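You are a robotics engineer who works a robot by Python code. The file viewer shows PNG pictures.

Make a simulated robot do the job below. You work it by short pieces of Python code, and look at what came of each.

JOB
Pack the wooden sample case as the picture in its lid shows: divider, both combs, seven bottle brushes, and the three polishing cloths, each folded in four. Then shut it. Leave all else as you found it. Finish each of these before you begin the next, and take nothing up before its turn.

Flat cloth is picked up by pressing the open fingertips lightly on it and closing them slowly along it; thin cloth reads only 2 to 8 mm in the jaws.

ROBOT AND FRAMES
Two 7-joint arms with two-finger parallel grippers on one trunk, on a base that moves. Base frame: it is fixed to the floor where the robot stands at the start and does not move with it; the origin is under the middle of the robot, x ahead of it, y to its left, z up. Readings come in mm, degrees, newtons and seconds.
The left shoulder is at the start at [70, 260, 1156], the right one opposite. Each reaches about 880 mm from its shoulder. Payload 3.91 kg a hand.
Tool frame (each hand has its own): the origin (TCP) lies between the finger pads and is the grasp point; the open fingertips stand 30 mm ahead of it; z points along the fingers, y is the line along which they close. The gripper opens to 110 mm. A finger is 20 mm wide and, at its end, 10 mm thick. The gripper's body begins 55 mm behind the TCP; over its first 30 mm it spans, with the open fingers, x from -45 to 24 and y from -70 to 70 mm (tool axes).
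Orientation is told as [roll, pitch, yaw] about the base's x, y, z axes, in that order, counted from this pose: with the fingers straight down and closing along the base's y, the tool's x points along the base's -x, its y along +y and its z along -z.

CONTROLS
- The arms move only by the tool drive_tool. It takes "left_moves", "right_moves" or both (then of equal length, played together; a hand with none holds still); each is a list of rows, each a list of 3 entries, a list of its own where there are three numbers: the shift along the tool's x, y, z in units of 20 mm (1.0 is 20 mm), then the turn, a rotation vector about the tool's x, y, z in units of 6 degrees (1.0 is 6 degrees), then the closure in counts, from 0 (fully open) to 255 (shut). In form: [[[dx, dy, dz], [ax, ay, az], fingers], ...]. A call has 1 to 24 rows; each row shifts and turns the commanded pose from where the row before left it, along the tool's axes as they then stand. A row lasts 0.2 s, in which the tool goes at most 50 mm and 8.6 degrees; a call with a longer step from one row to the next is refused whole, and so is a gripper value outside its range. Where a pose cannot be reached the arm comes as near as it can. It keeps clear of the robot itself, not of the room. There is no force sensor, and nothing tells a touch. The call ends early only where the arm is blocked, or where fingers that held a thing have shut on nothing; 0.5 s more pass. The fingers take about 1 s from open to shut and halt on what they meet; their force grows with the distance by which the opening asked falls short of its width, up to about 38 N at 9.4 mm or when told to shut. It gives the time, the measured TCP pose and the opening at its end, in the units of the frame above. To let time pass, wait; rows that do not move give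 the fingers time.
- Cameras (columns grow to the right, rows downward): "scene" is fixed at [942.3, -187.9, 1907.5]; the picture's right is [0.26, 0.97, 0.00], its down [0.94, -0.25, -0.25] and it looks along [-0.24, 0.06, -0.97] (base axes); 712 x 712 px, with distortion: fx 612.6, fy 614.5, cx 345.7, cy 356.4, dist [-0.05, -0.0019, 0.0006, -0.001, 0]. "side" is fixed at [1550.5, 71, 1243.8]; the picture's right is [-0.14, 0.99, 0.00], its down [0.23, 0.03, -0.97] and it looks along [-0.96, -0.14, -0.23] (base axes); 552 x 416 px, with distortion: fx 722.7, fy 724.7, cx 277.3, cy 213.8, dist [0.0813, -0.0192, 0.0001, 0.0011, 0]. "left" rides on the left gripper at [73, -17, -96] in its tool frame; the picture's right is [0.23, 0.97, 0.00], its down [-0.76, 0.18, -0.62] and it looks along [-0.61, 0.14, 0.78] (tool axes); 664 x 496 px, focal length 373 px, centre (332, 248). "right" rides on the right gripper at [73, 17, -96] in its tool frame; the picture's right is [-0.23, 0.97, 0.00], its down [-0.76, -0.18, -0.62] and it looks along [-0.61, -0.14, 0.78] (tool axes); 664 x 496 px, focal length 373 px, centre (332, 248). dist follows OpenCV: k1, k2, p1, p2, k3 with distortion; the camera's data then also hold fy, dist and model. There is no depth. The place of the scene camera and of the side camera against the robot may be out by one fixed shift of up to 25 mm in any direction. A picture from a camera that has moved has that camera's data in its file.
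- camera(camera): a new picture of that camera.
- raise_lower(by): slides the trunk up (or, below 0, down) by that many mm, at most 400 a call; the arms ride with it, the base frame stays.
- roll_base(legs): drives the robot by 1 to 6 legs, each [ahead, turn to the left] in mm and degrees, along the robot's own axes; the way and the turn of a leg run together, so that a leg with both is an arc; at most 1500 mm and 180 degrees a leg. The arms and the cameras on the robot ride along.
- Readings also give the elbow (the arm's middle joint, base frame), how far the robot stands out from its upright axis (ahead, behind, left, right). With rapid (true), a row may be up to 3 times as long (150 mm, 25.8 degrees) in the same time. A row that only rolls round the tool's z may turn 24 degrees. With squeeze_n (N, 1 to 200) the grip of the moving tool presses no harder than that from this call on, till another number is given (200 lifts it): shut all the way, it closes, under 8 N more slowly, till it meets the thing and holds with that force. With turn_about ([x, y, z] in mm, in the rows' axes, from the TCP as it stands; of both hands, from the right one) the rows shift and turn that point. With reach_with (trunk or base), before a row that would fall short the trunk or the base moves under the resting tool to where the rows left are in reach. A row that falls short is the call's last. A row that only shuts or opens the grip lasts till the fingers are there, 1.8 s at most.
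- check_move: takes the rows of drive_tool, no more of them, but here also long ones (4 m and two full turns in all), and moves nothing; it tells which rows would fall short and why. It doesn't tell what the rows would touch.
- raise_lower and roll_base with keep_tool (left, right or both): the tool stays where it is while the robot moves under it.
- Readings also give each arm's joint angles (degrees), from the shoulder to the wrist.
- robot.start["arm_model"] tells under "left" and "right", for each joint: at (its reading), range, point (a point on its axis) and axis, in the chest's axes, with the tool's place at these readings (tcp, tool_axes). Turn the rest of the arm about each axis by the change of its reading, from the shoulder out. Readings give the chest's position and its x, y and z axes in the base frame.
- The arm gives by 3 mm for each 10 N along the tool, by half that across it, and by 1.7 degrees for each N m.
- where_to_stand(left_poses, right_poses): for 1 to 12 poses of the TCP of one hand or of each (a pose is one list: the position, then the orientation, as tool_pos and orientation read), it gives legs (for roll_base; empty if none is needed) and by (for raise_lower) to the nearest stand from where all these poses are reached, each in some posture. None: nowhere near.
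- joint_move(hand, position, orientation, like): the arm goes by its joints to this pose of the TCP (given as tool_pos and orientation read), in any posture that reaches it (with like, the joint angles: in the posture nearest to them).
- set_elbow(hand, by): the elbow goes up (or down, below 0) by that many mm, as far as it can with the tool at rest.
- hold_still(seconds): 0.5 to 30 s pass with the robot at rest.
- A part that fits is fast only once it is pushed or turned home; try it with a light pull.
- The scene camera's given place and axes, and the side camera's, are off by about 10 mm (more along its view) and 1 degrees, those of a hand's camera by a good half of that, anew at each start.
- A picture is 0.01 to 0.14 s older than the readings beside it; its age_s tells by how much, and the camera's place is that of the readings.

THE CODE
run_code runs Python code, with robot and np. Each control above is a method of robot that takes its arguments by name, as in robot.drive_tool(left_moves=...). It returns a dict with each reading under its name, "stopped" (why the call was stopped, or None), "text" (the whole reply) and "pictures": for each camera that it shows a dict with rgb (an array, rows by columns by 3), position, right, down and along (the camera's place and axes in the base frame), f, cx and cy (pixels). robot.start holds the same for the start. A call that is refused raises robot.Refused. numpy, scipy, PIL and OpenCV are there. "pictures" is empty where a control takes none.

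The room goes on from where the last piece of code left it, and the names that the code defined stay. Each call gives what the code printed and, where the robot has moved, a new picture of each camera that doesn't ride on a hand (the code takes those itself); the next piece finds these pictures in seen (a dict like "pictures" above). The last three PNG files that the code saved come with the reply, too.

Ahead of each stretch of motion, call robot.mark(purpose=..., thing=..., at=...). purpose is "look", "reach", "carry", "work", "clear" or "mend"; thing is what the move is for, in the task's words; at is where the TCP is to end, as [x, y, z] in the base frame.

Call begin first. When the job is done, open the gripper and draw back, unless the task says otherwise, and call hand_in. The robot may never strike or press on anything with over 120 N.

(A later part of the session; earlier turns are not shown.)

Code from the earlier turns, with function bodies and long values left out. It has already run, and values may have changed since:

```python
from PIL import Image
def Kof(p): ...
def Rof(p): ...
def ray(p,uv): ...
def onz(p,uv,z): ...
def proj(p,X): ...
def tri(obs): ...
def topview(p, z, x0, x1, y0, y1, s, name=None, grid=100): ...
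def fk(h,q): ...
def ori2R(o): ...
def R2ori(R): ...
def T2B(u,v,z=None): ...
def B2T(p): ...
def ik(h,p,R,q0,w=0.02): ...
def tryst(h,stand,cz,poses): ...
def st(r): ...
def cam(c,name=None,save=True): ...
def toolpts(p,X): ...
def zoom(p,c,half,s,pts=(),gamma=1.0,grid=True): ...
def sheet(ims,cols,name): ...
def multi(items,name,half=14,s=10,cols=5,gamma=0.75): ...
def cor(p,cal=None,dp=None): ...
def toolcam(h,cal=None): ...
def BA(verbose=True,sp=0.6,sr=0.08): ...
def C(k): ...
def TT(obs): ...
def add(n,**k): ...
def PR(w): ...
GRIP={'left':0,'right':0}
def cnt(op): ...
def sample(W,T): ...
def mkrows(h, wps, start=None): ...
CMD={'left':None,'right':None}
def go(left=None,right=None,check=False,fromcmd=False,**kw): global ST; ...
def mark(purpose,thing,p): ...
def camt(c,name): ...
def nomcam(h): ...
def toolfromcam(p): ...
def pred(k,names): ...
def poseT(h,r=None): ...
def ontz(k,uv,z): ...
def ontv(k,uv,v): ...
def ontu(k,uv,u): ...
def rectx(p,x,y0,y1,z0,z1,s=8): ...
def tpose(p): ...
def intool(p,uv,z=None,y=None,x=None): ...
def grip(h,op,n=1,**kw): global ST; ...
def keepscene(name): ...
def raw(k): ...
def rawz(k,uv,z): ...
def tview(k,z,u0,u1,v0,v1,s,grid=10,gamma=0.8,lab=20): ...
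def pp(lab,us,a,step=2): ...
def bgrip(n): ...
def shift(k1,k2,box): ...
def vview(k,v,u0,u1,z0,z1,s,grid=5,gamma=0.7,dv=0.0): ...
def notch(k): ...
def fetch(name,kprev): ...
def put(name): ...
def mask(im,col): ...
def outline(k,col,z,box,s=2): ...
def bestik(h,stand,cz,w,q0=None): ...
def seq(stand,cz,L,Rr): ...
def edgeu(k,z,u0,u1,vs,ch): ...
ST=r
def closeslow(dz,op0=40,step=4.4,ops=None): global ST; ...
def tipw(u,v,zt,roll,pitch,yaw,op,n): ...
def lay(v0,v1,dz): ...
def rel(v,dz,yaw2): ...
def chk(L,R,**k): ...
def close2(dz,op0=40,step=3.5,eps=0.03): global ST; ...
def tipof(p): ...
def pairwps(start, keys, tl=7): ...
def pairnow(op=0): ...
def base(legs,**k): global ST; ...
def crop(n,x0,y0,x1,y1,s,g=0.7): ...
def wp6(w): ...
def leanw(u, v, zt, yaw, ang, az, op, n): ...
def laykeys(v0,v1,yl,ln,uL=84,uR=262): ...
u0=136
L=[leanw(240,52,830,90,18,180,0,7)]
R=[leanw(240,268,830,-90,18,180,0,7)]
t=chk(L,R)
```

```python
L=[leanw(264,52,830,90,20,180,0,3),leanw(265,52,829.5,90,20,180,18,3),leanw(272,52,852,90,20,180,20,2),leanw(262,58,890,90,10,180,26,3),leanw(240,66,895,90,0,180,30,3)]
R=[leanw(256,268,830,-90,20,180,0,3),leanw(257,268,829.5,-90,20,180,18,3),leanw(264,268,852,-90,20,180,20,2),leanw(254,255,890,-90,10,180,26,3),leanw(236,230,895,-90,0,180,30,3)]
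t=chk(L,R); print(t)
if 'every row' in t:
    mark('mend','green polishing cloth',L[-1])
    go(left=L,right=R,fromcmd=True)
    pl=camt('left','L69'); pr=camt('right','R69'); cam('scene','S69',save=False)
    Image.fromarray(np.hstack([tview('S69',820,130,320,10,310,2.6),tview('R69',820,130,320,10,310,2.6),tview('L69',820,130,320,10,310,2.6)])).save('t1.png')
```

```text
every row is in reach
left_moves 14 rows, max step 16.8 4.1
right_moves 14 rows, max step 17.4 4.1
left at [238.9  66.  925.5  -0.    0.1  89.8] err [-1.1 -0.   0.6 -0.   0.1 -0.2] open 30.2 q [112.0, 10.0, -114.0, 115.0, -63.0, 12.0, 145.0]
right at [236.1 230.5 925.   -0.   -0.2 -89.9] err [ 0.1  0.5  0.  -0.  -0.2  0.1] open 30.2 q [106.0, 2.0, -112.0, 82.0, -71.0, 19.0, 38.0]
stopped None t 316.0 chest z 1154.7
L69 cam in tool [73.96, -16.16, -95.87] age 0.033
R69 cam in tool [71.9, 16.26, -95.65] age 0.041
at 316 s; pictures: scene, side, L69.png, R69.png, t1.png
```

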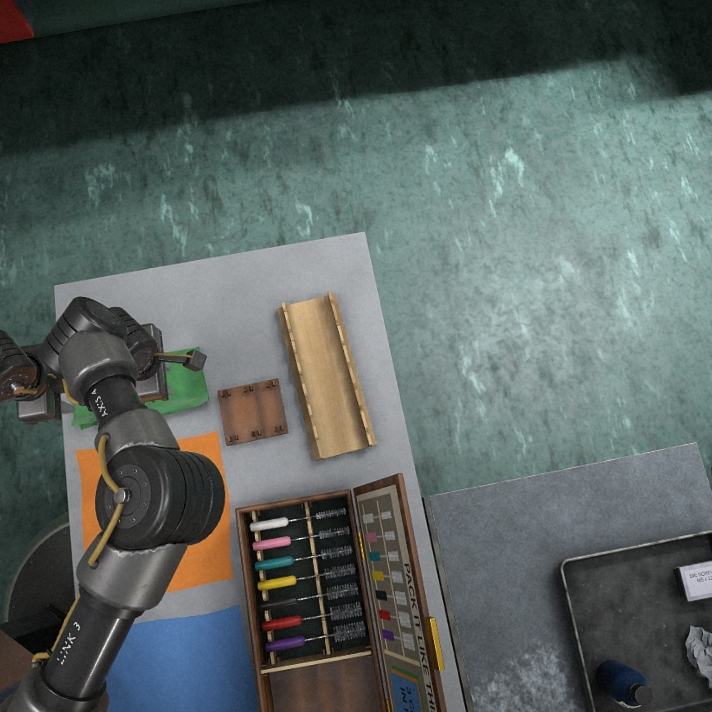

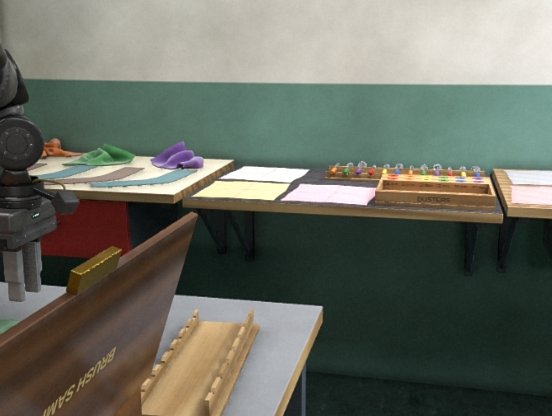

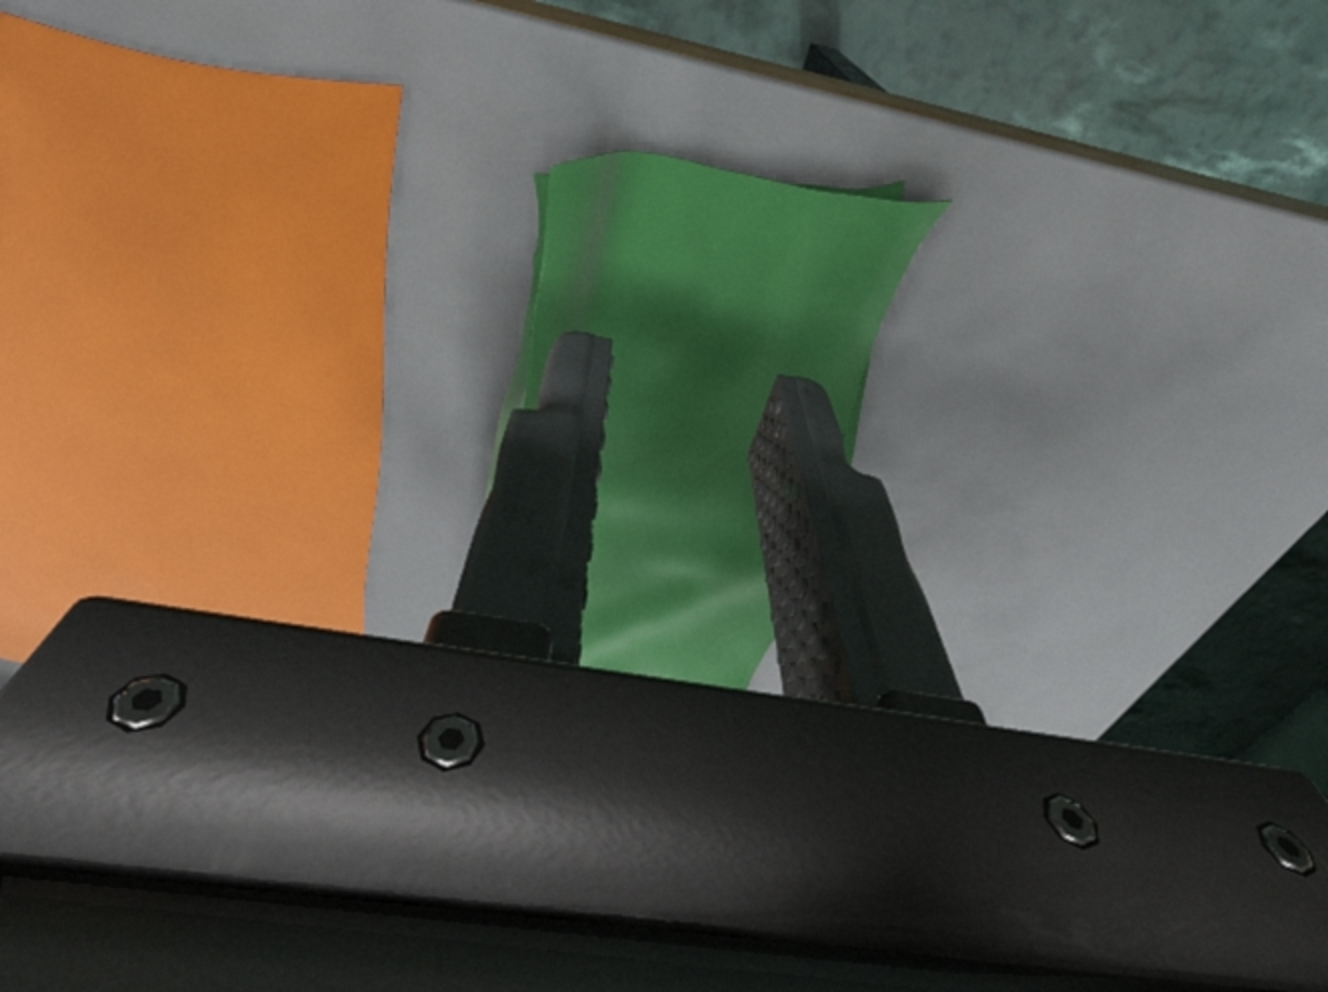

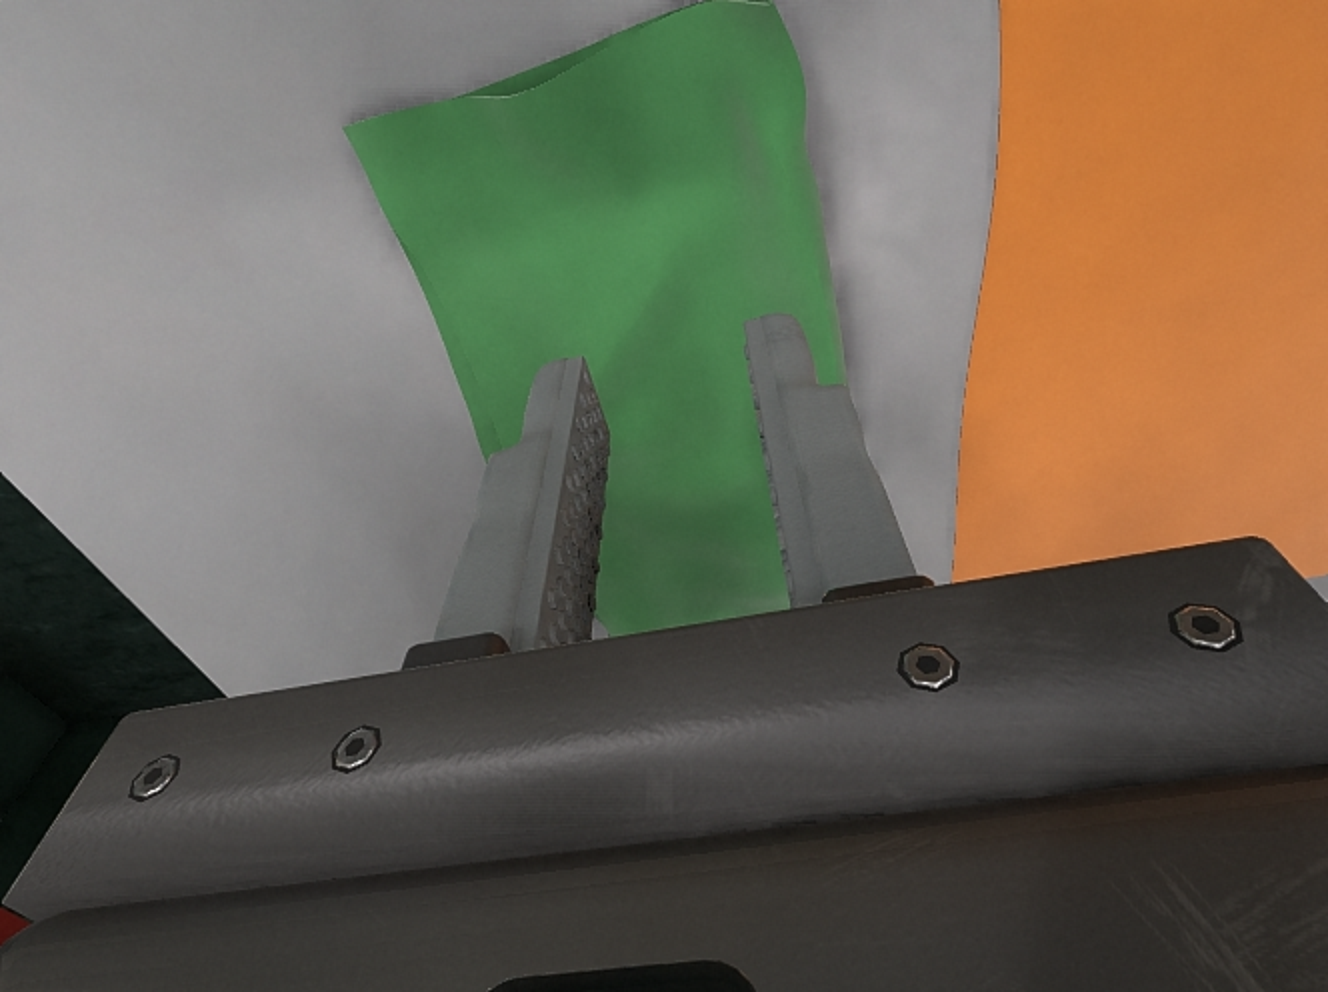

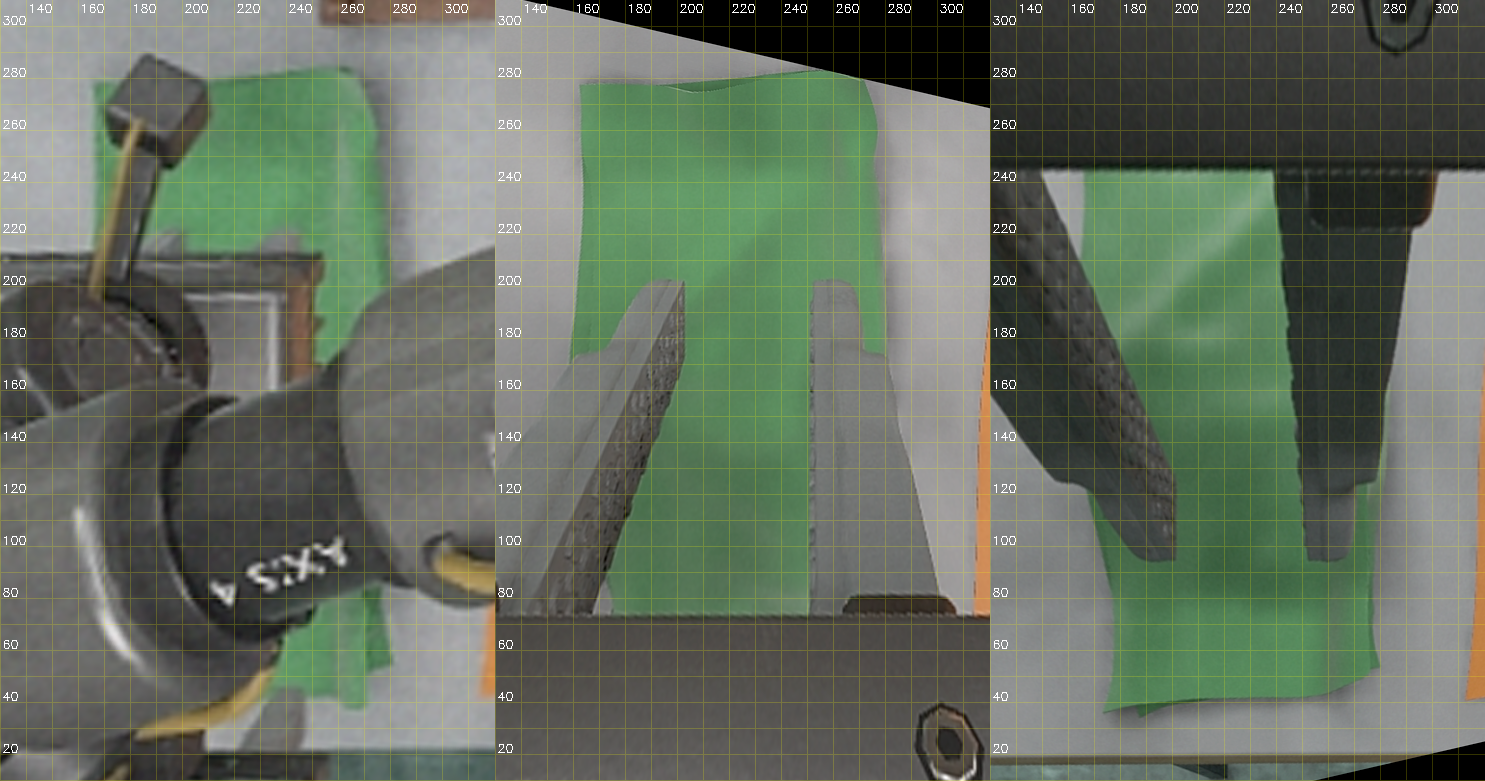

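```python
L=[tipw(236,70,836,0,0,90,30,3),tipw(236,70,820.4,0,0,90,30,3),tipw(264,70,820.4,0,0,90,30,6)]
R=[tipw(236,222,836,0,0,-90,30,3),tipw(236,222,821.0,0,0,-90,30,3),tipw(260,222,821.0,0,0,-90,30,6)]
t=chk(L,R); print(t)
if 'every row' in t:
    mark('mend','green polishing cloth',L[-1])
    go(left=L,right=R,fromcmd=True)
    pl=camt('left','L70'); pr=camt('right','R70'); cam('scene','S70',save=False)
    Image.fromarray(np.hstack([tview('S70',820,130,320,10,310,2.6),tview('R70',820,130,320,10,310,2.6),tview('L70',820,130,320,10,310,2.6)])).save('t1.png')
```

```text
every row is in reach
left_moves 12 rows, max step 24.1 0.0
right_moves 12 rows, max step 24.3 0.0
left at [263.5  70.  851.8   0.1   0.1  89.8] err [-0.5  0.   1.4  0.1  0.1 -0.2] open 30.2 q [104.0, 5.0, -117.0, 113.0, -61.0, 3.0, 147.0]
right at [260.1 222.  852.   -0.1  -0.2 -89.8] err [ 0.1  0.   1.  -0.1 -0.2  0.2] open 30.2 q [99.0, 4.0, -114.0, 87.0, -67.0, 10.0, 41.0]
stopped None t 318.8 chest z 1154.7
L70 cam in tool [74.04, -16.2, -95.9] age 0.036
R70 cam in tool [71.89, 16.42, -95.88] age 0.044
at 319 s; pictures: scene, side, L70.png, R70.png, t1.png
```

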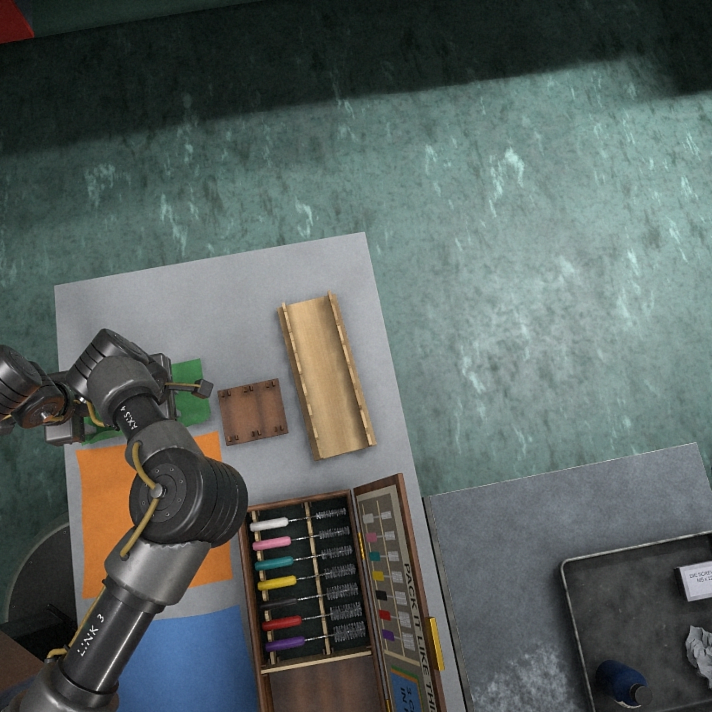

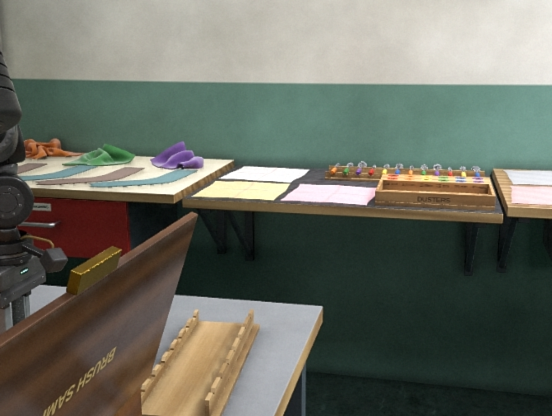

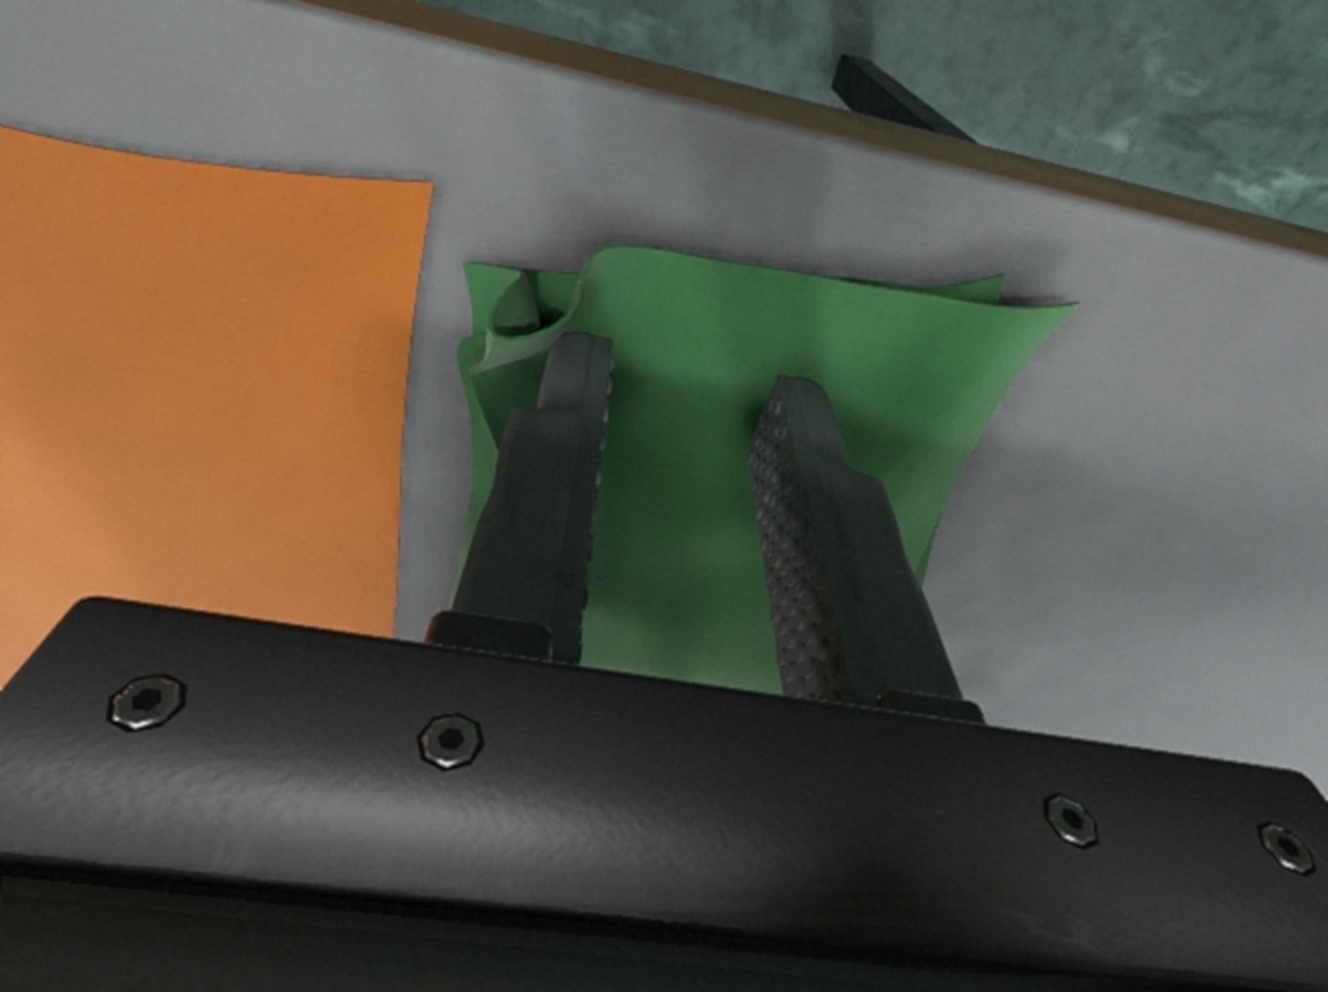

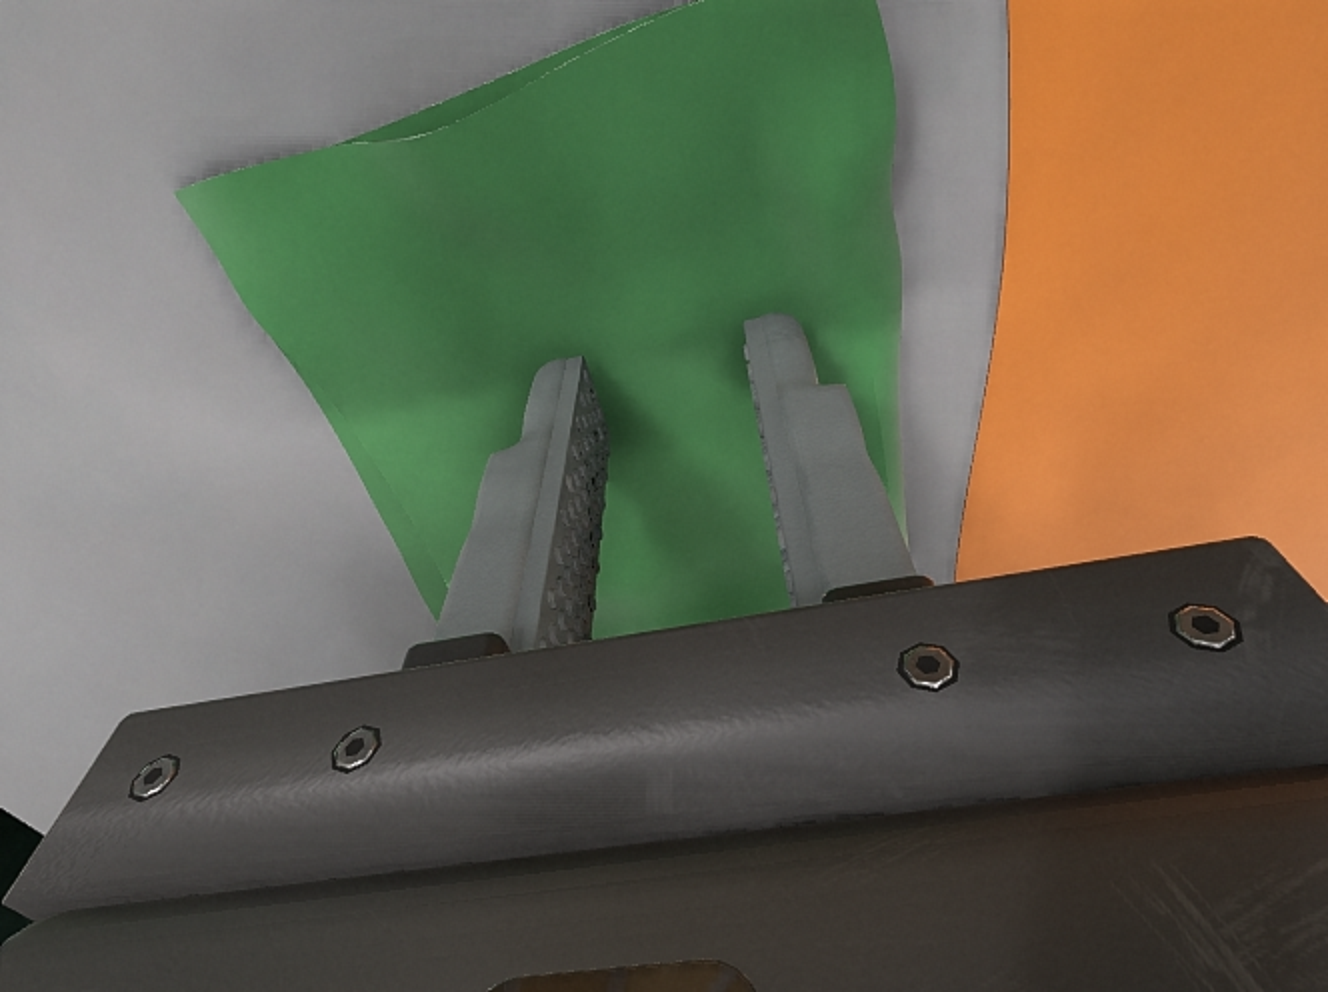

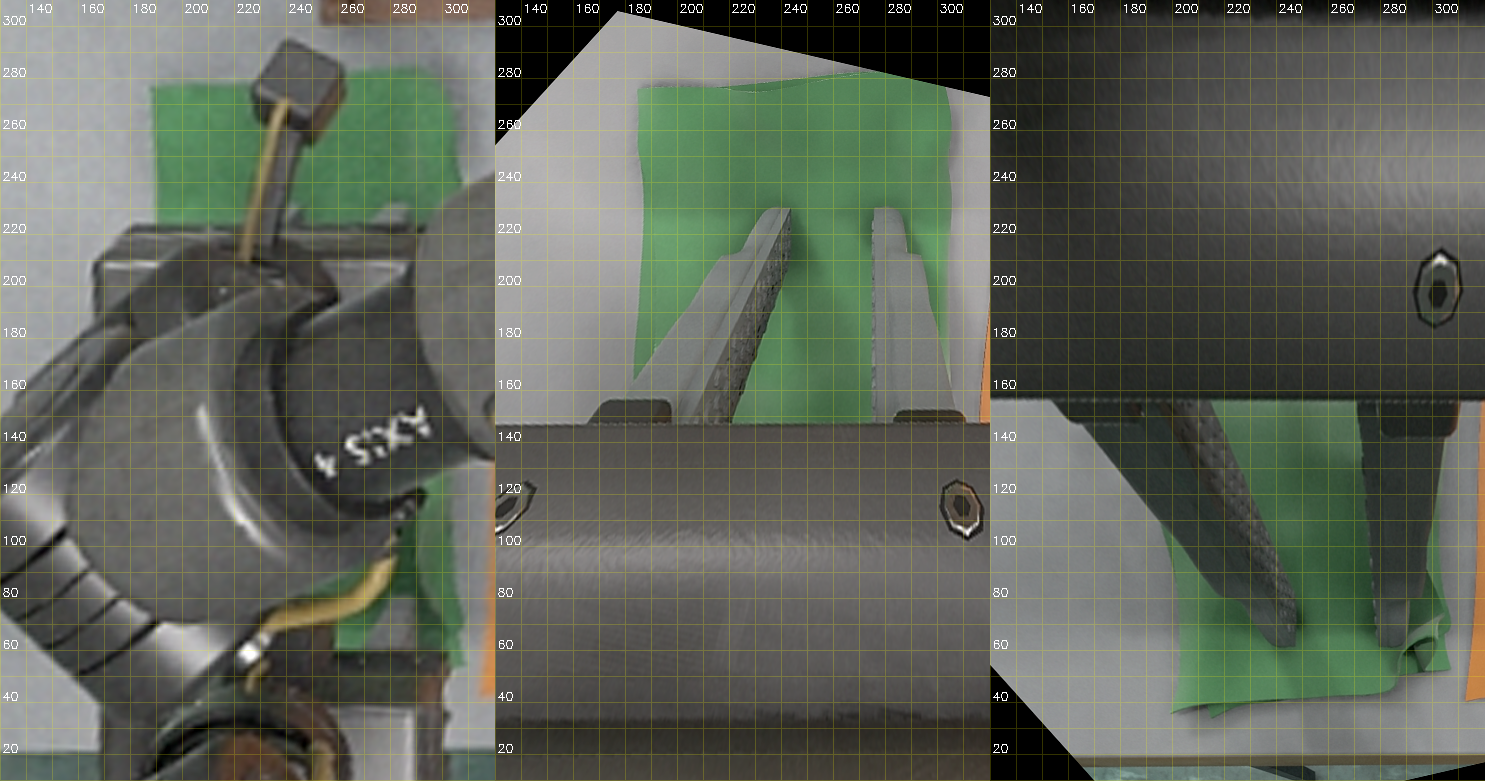

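```python
L=[tipw(263,70,850,0,0,88,30,2),tipw(215,95,880,0,-5,50,36,6),tipw(186,157,866,0,-14,2,40,7)]
R=[tipw(261,222,850,0,0,-92,30,2),tipw(285,205,880,0,-2,-132,36,6),tipw(283,159,866,0,-4,-178,40,7)]
t=chk(L,R); print(t)
if 'every row' in t:
    mark('mend','green polishing cloth',L[-1])
    go(left=L,right=R,fromcmd=True)
    pl=camt('left','L71'); pr=camt('right','R71'); cam('scene','S71',save=False)
    Image.fromarray(np.hstack([tview('R71',821,160,330,10,310,3),tview('L71',820,160,330,10,310,3)])).save('t1.png')
```

```text
every row is in reach
left_moves 15 rows, max step 15.0 8.4
right_moves 15 rows, max step 14.7 8.2
left at [178.1 157.  895.8   0.1 -14.    1.8] err [-0.6  0.3  0.7  0.1  0.  -0.2] open 39.2 q [108.0, 4.0, -128.0, 82.0, -47.0, 34.0, 37.0]
right at [ 285.1  159.2  895.2    0.    -3.8 -177.9] err [-0.   0.2 -0.7  0.   0.2  0.1] open 39.2 q [102.0, 5.0, -106.0, 104.0, -70.0, 5.0, 145.0]
stopped None t 322.3 chest z 1155.9
L71 cam in tool [73.24, -18.43, -96.0] age 0.023
R71 cam in tool [71.99, 17.57, -95.78] age 0.031
at 322 s; pictures: scene, side, L71.png, R71.png, t1.png
```

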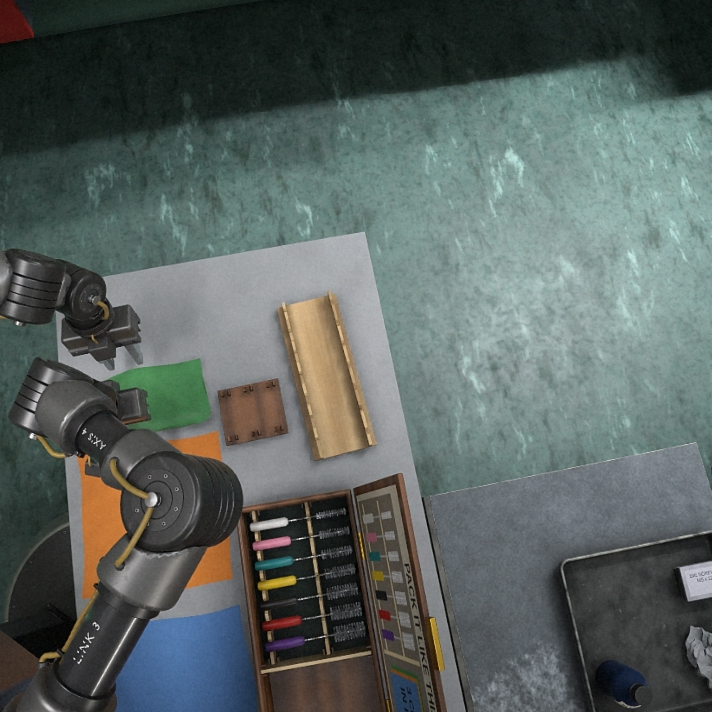

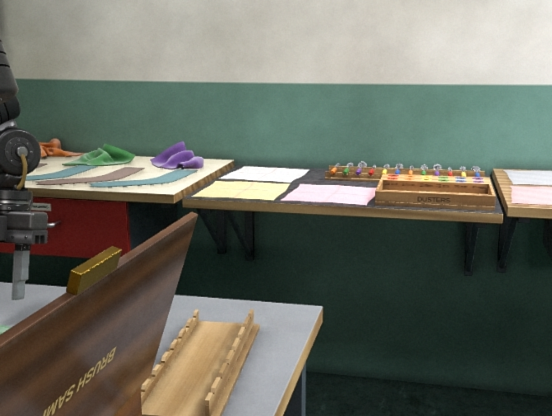

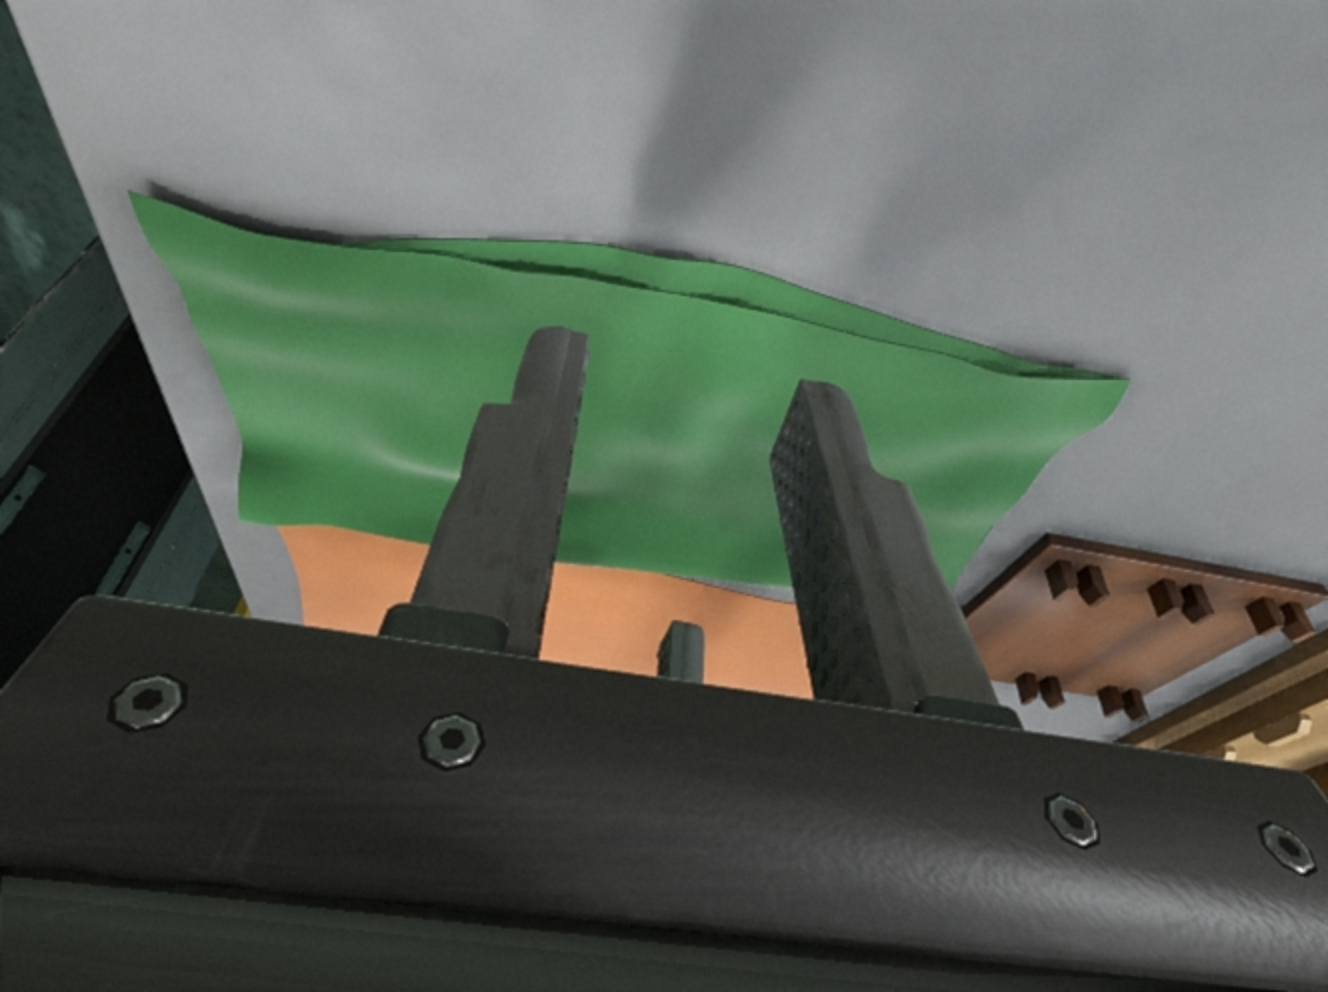

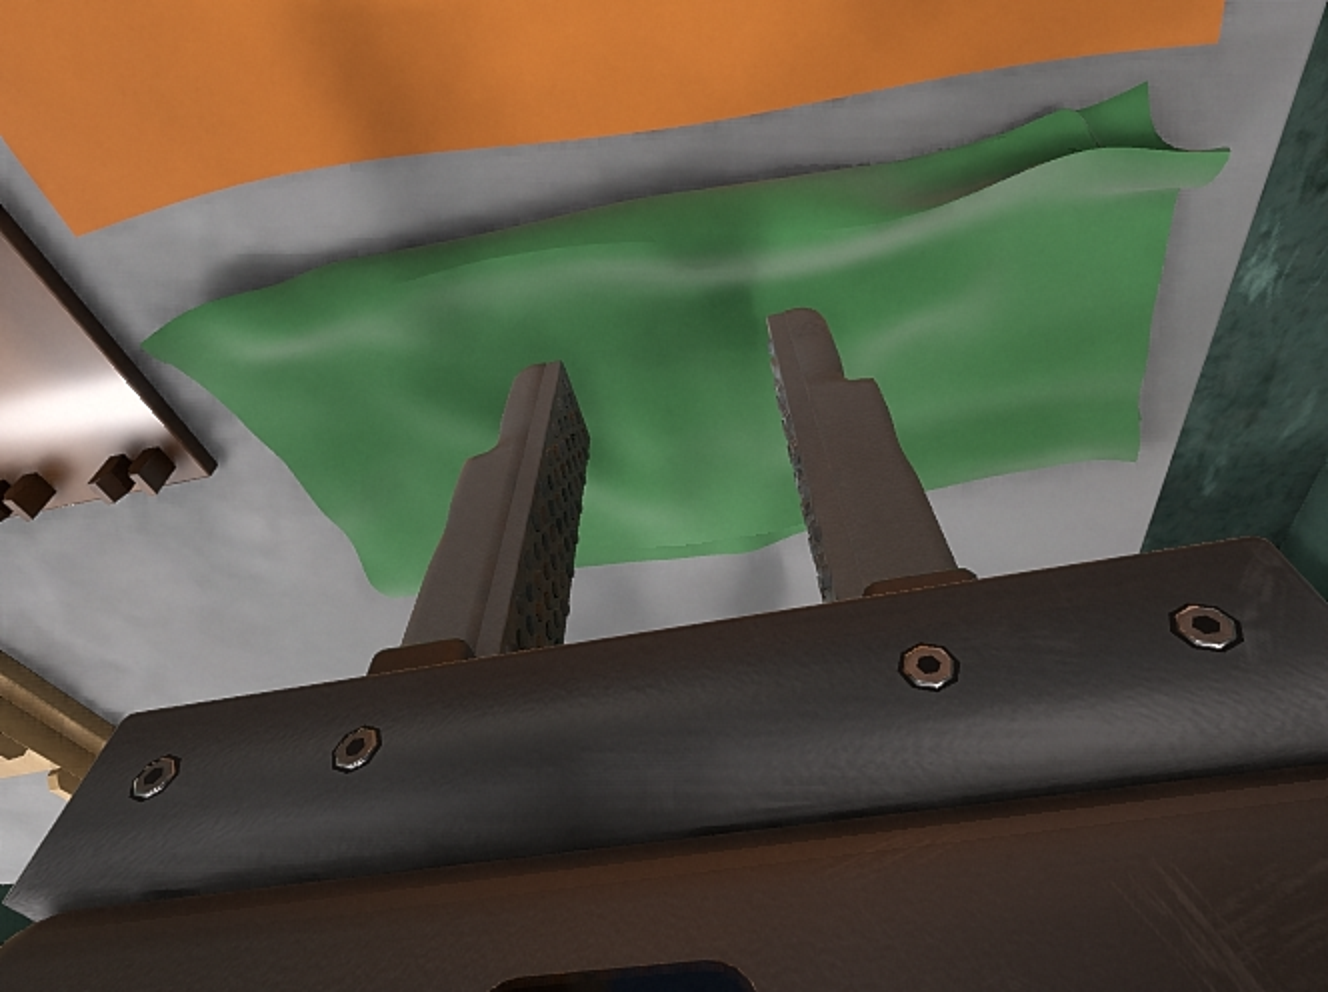

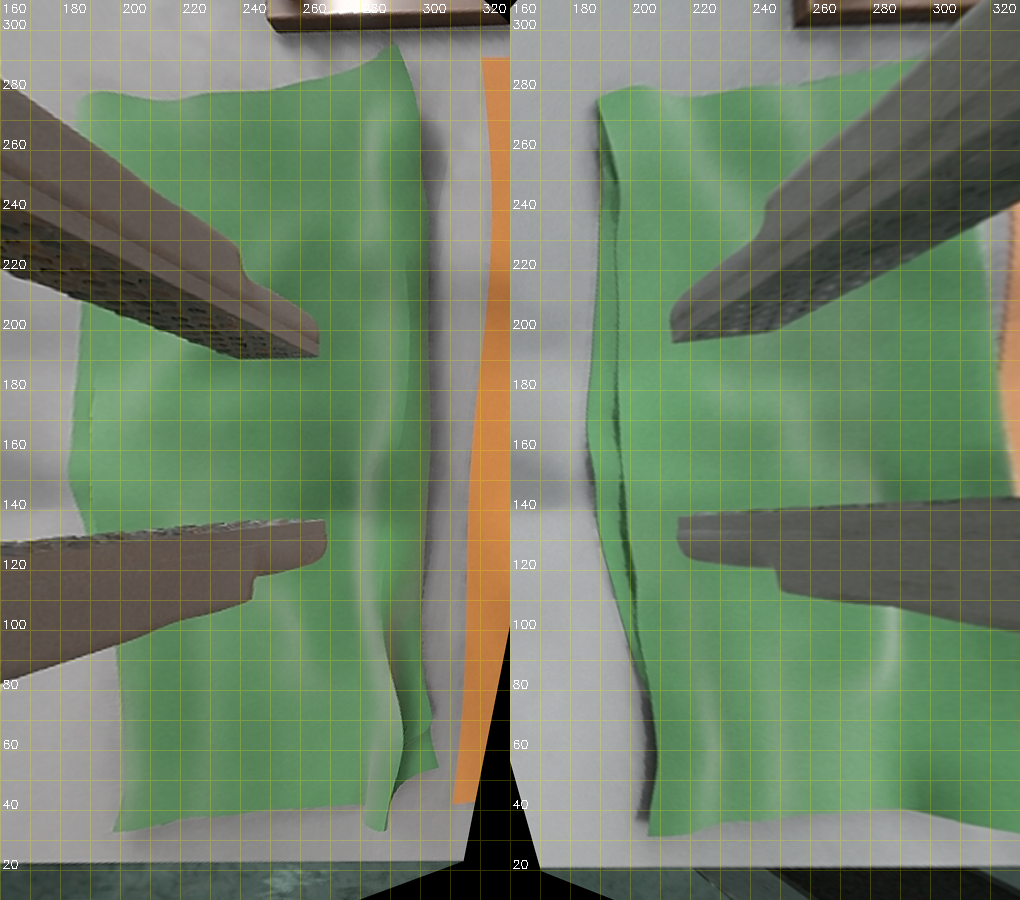

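```python
L=[tipw(197,157.5,836,0,-14,-1,40,3),tipw(199.5,157.5,821.8,0,-14,-1,40,4)]
R=[tipw(280,161,840,0,-3,-179,40,3),tipw(279,161,820.6,0,-3,-179,40,4)]
t=chk(L,R); print(t)
if 'every row' in t:
    mark('mend','green polishing cloth',L[-1])
    go(left=L,right=R,fromcmd=True)
    pl=camt('left','L72'); pr=camt('right','R72')
    Image.fromarray(np.hstack([tview('R72',821,160,330,90,230,4),tview('L72',820,160,330,90,230,4)])).save('t1.png')
```

```text
every row is in reach
left_moves 7 rows, max step 12.8 1.3
right_moves 7 rows, max step 10.1 0.6
left at [191.6 157.8 852.8   0.1 -13.9  -0.9] err [-0.6  0.2  1.8  0.1  0.1  0.1] open 39.2 q [103.0, 3.0, -126.0, 81.0, -48.0, 30.0, 34.0]
right at [ 280.6  161.4  852.2    0.    -3.3 -179.2] err [ 0.   0.4  1.6  0.  -0.3 -0.2] open 39.2 q [97.0, 3.0, -108.0, 100.0, -69.0, 1.0, 143.0]
stopped None t 324.0 chest z 1155.8
L72 cam in tool [73.32, -18.42, -96.06] age 0.041
R72 cam in tool [71.99, 17.68, -95.8] age 0.049
at 324 s; pictures: scene, side, L72.png, R72.png, t1.png
```

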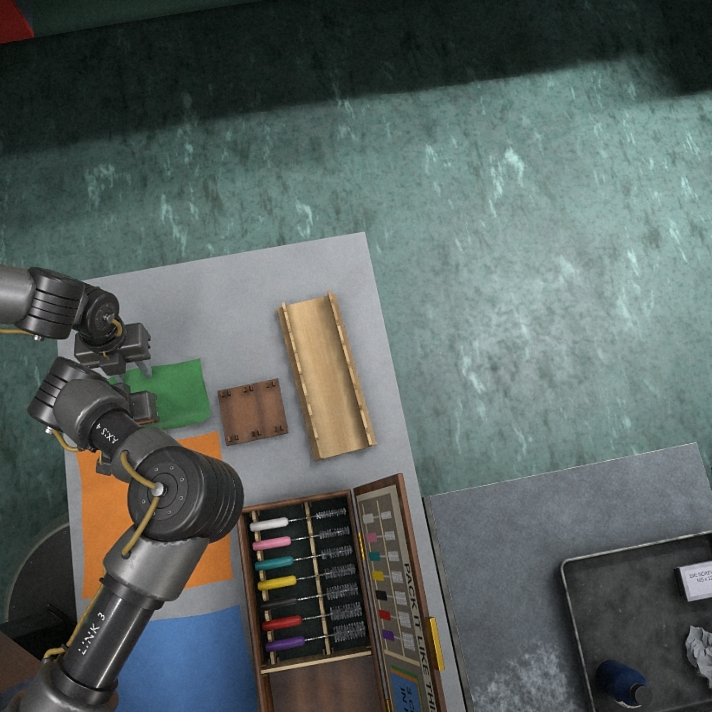

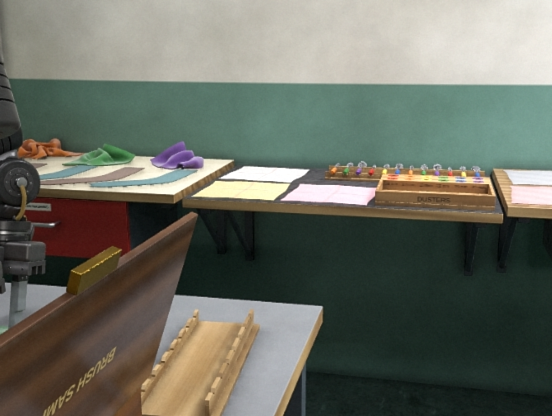

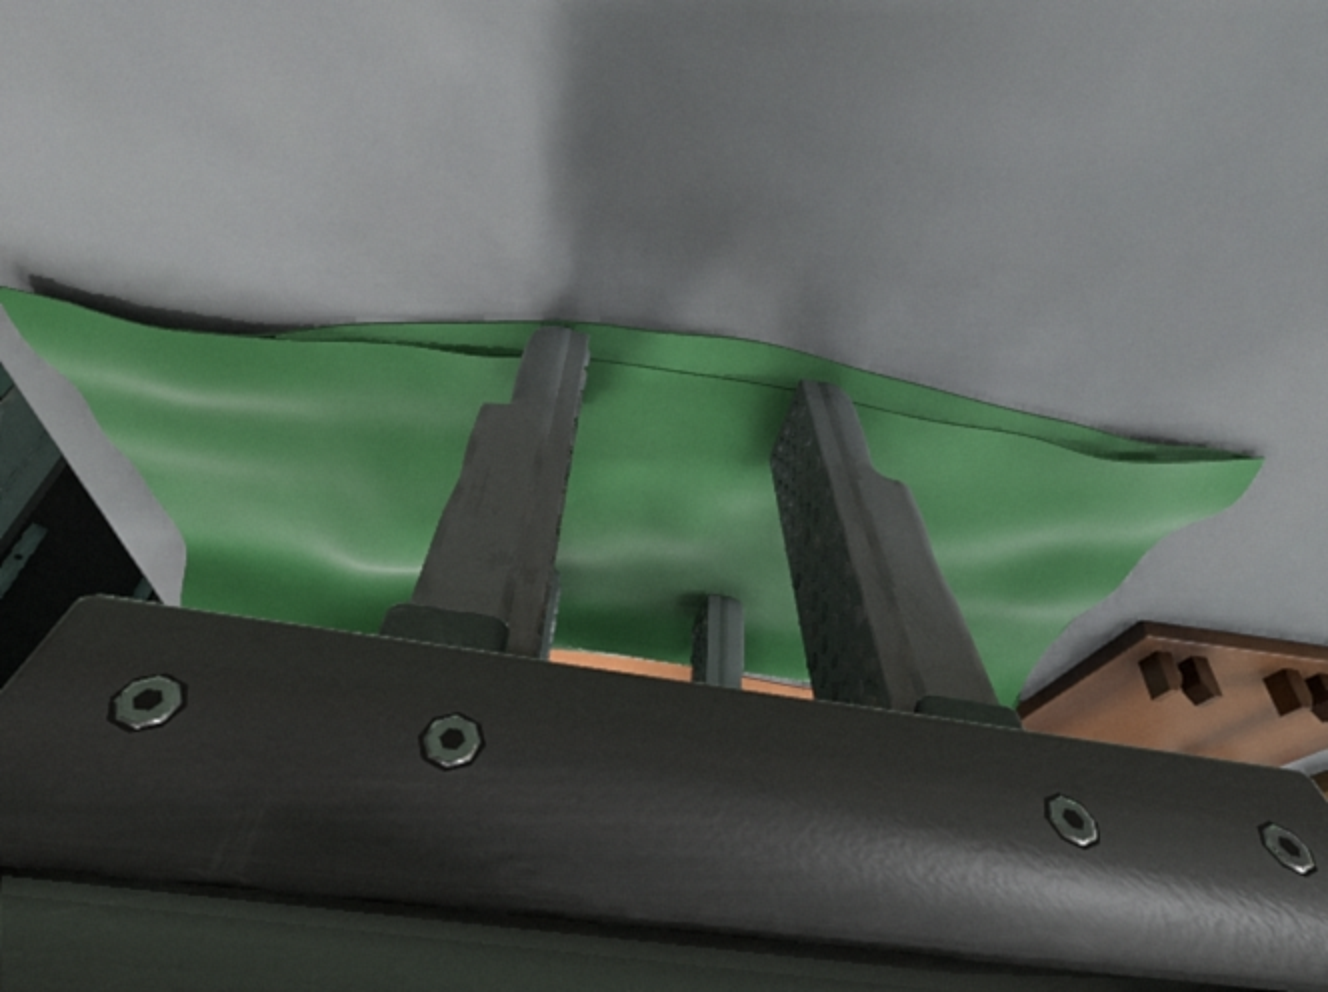

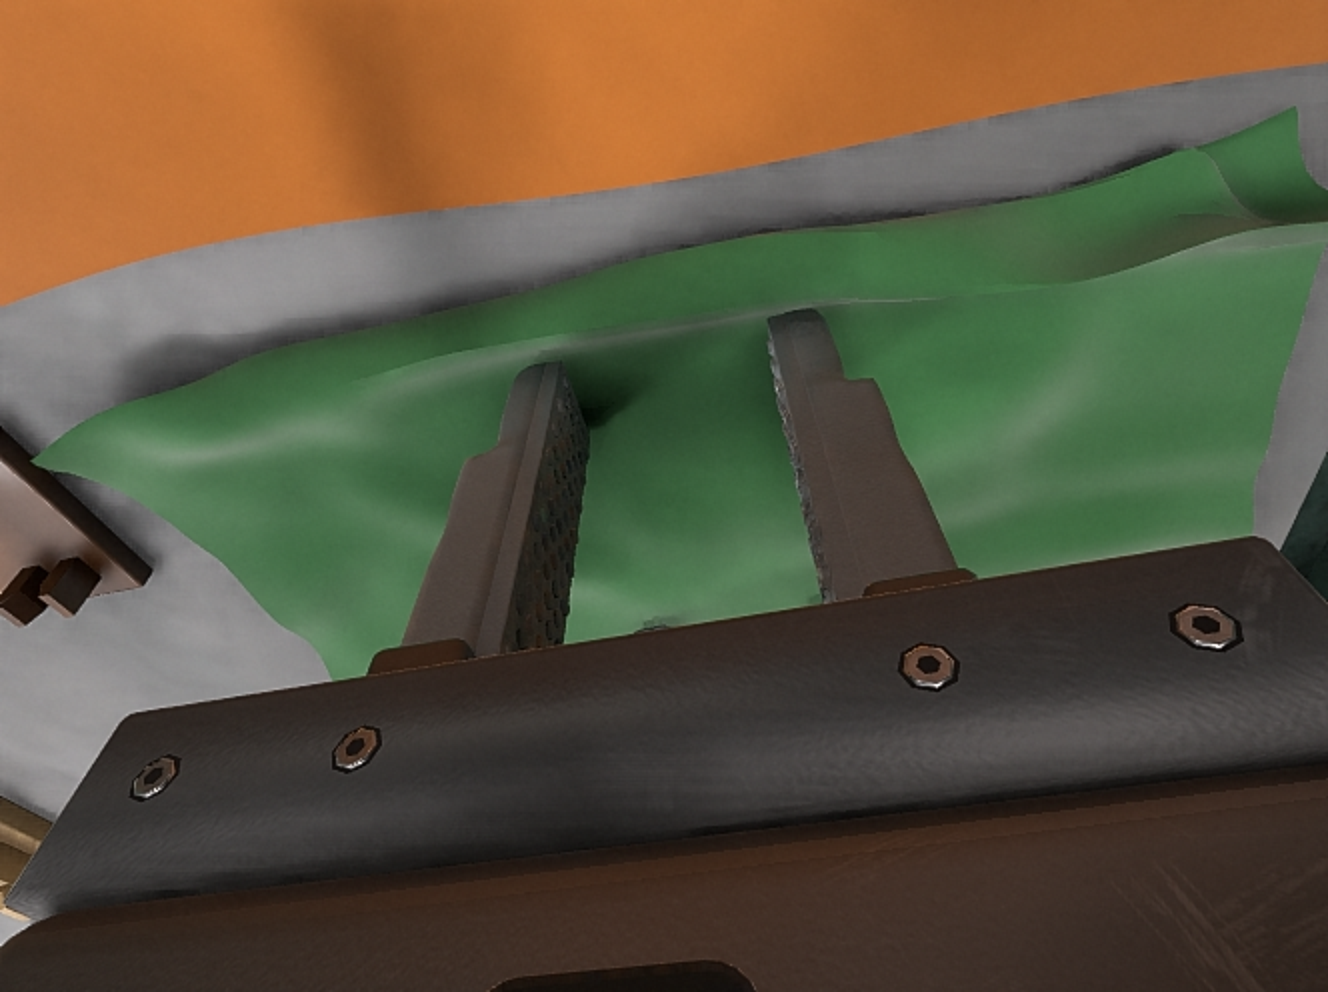

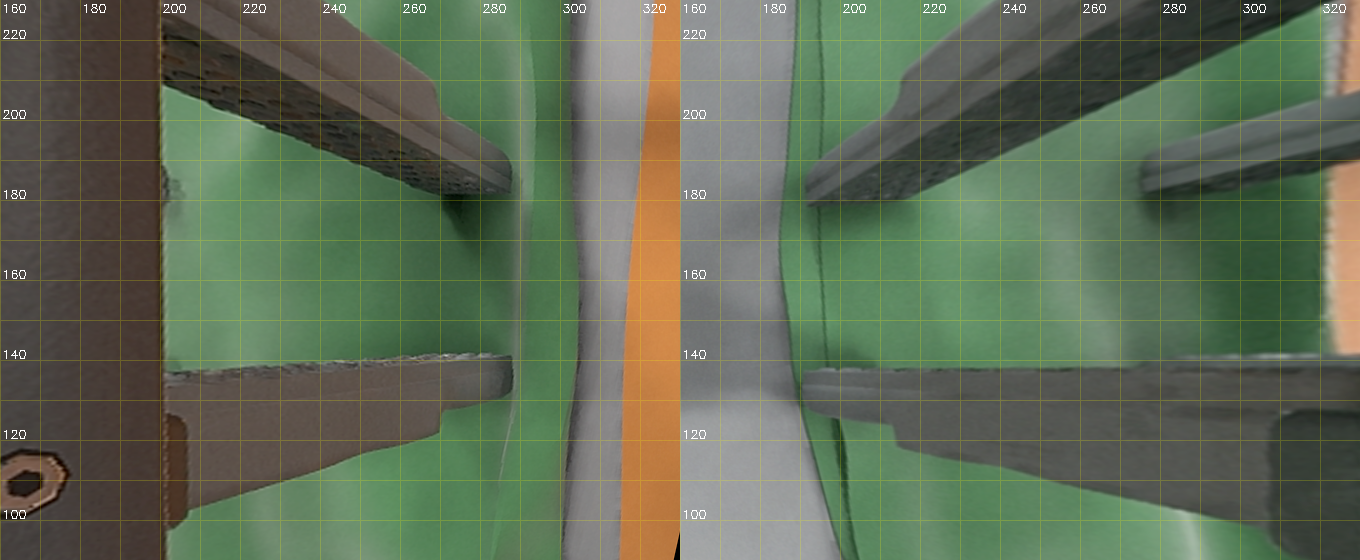

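```python
def close3(dz,op0=40,step=3.6,w=0.3):
    global ST
    ops=list(np.arange(op0-step,11.9,-step))+[6,0,0,0,0]
    a={}
    for h,d in dz.items():
        R=ori2R(CMD[h][3:6]); xh=R[:,0].copy(); xh[2]=0; xh/=np.linalg.norm(xh)
        rows=[]; n=len(ops); prev=0
        for i,o in enumerate(ops):
            x=w if (i%2==0 and i<n-1) else 0
            dv=xh*(x-prev)+np.array([0,0,d if i==0 else 0]); prev=x
            rows.append([(R.T@dv/20).tolist(),[0,0,0],cnt(o)])
        a[h+'_moves']=rows
        CMD[h]=np.array(CMD[h],float); CMD[h][2]+=d; GRIP[h]=255.
    r=robot.drive_tool(**a); ST=r
    for h in dz: print(h,poseT(h),'lag',round(poseT(h)[2]-CMD[h][2],1),'open',r[h+'_opening'])
    print(r['stopped'],r['clock']); return r
mark('mend','green polishing cloth',CMD['right'])
close3({'right':-0.7})
pl=camt('left','L73'); pr=camt('right','R73')
```

```text
right [ 280.6  160.7  852.2   -0.2   -2.9 -179.2] lag 2.3 open 1.8
None 333.0
L73 cam in tool [73.32, -18.32, -96.06] age 0.051
R73 cam in tool [72.04, 17.58, -95.83] age 0.026
at 333 s; pictures: scene, side, L73.png, R73.png
```

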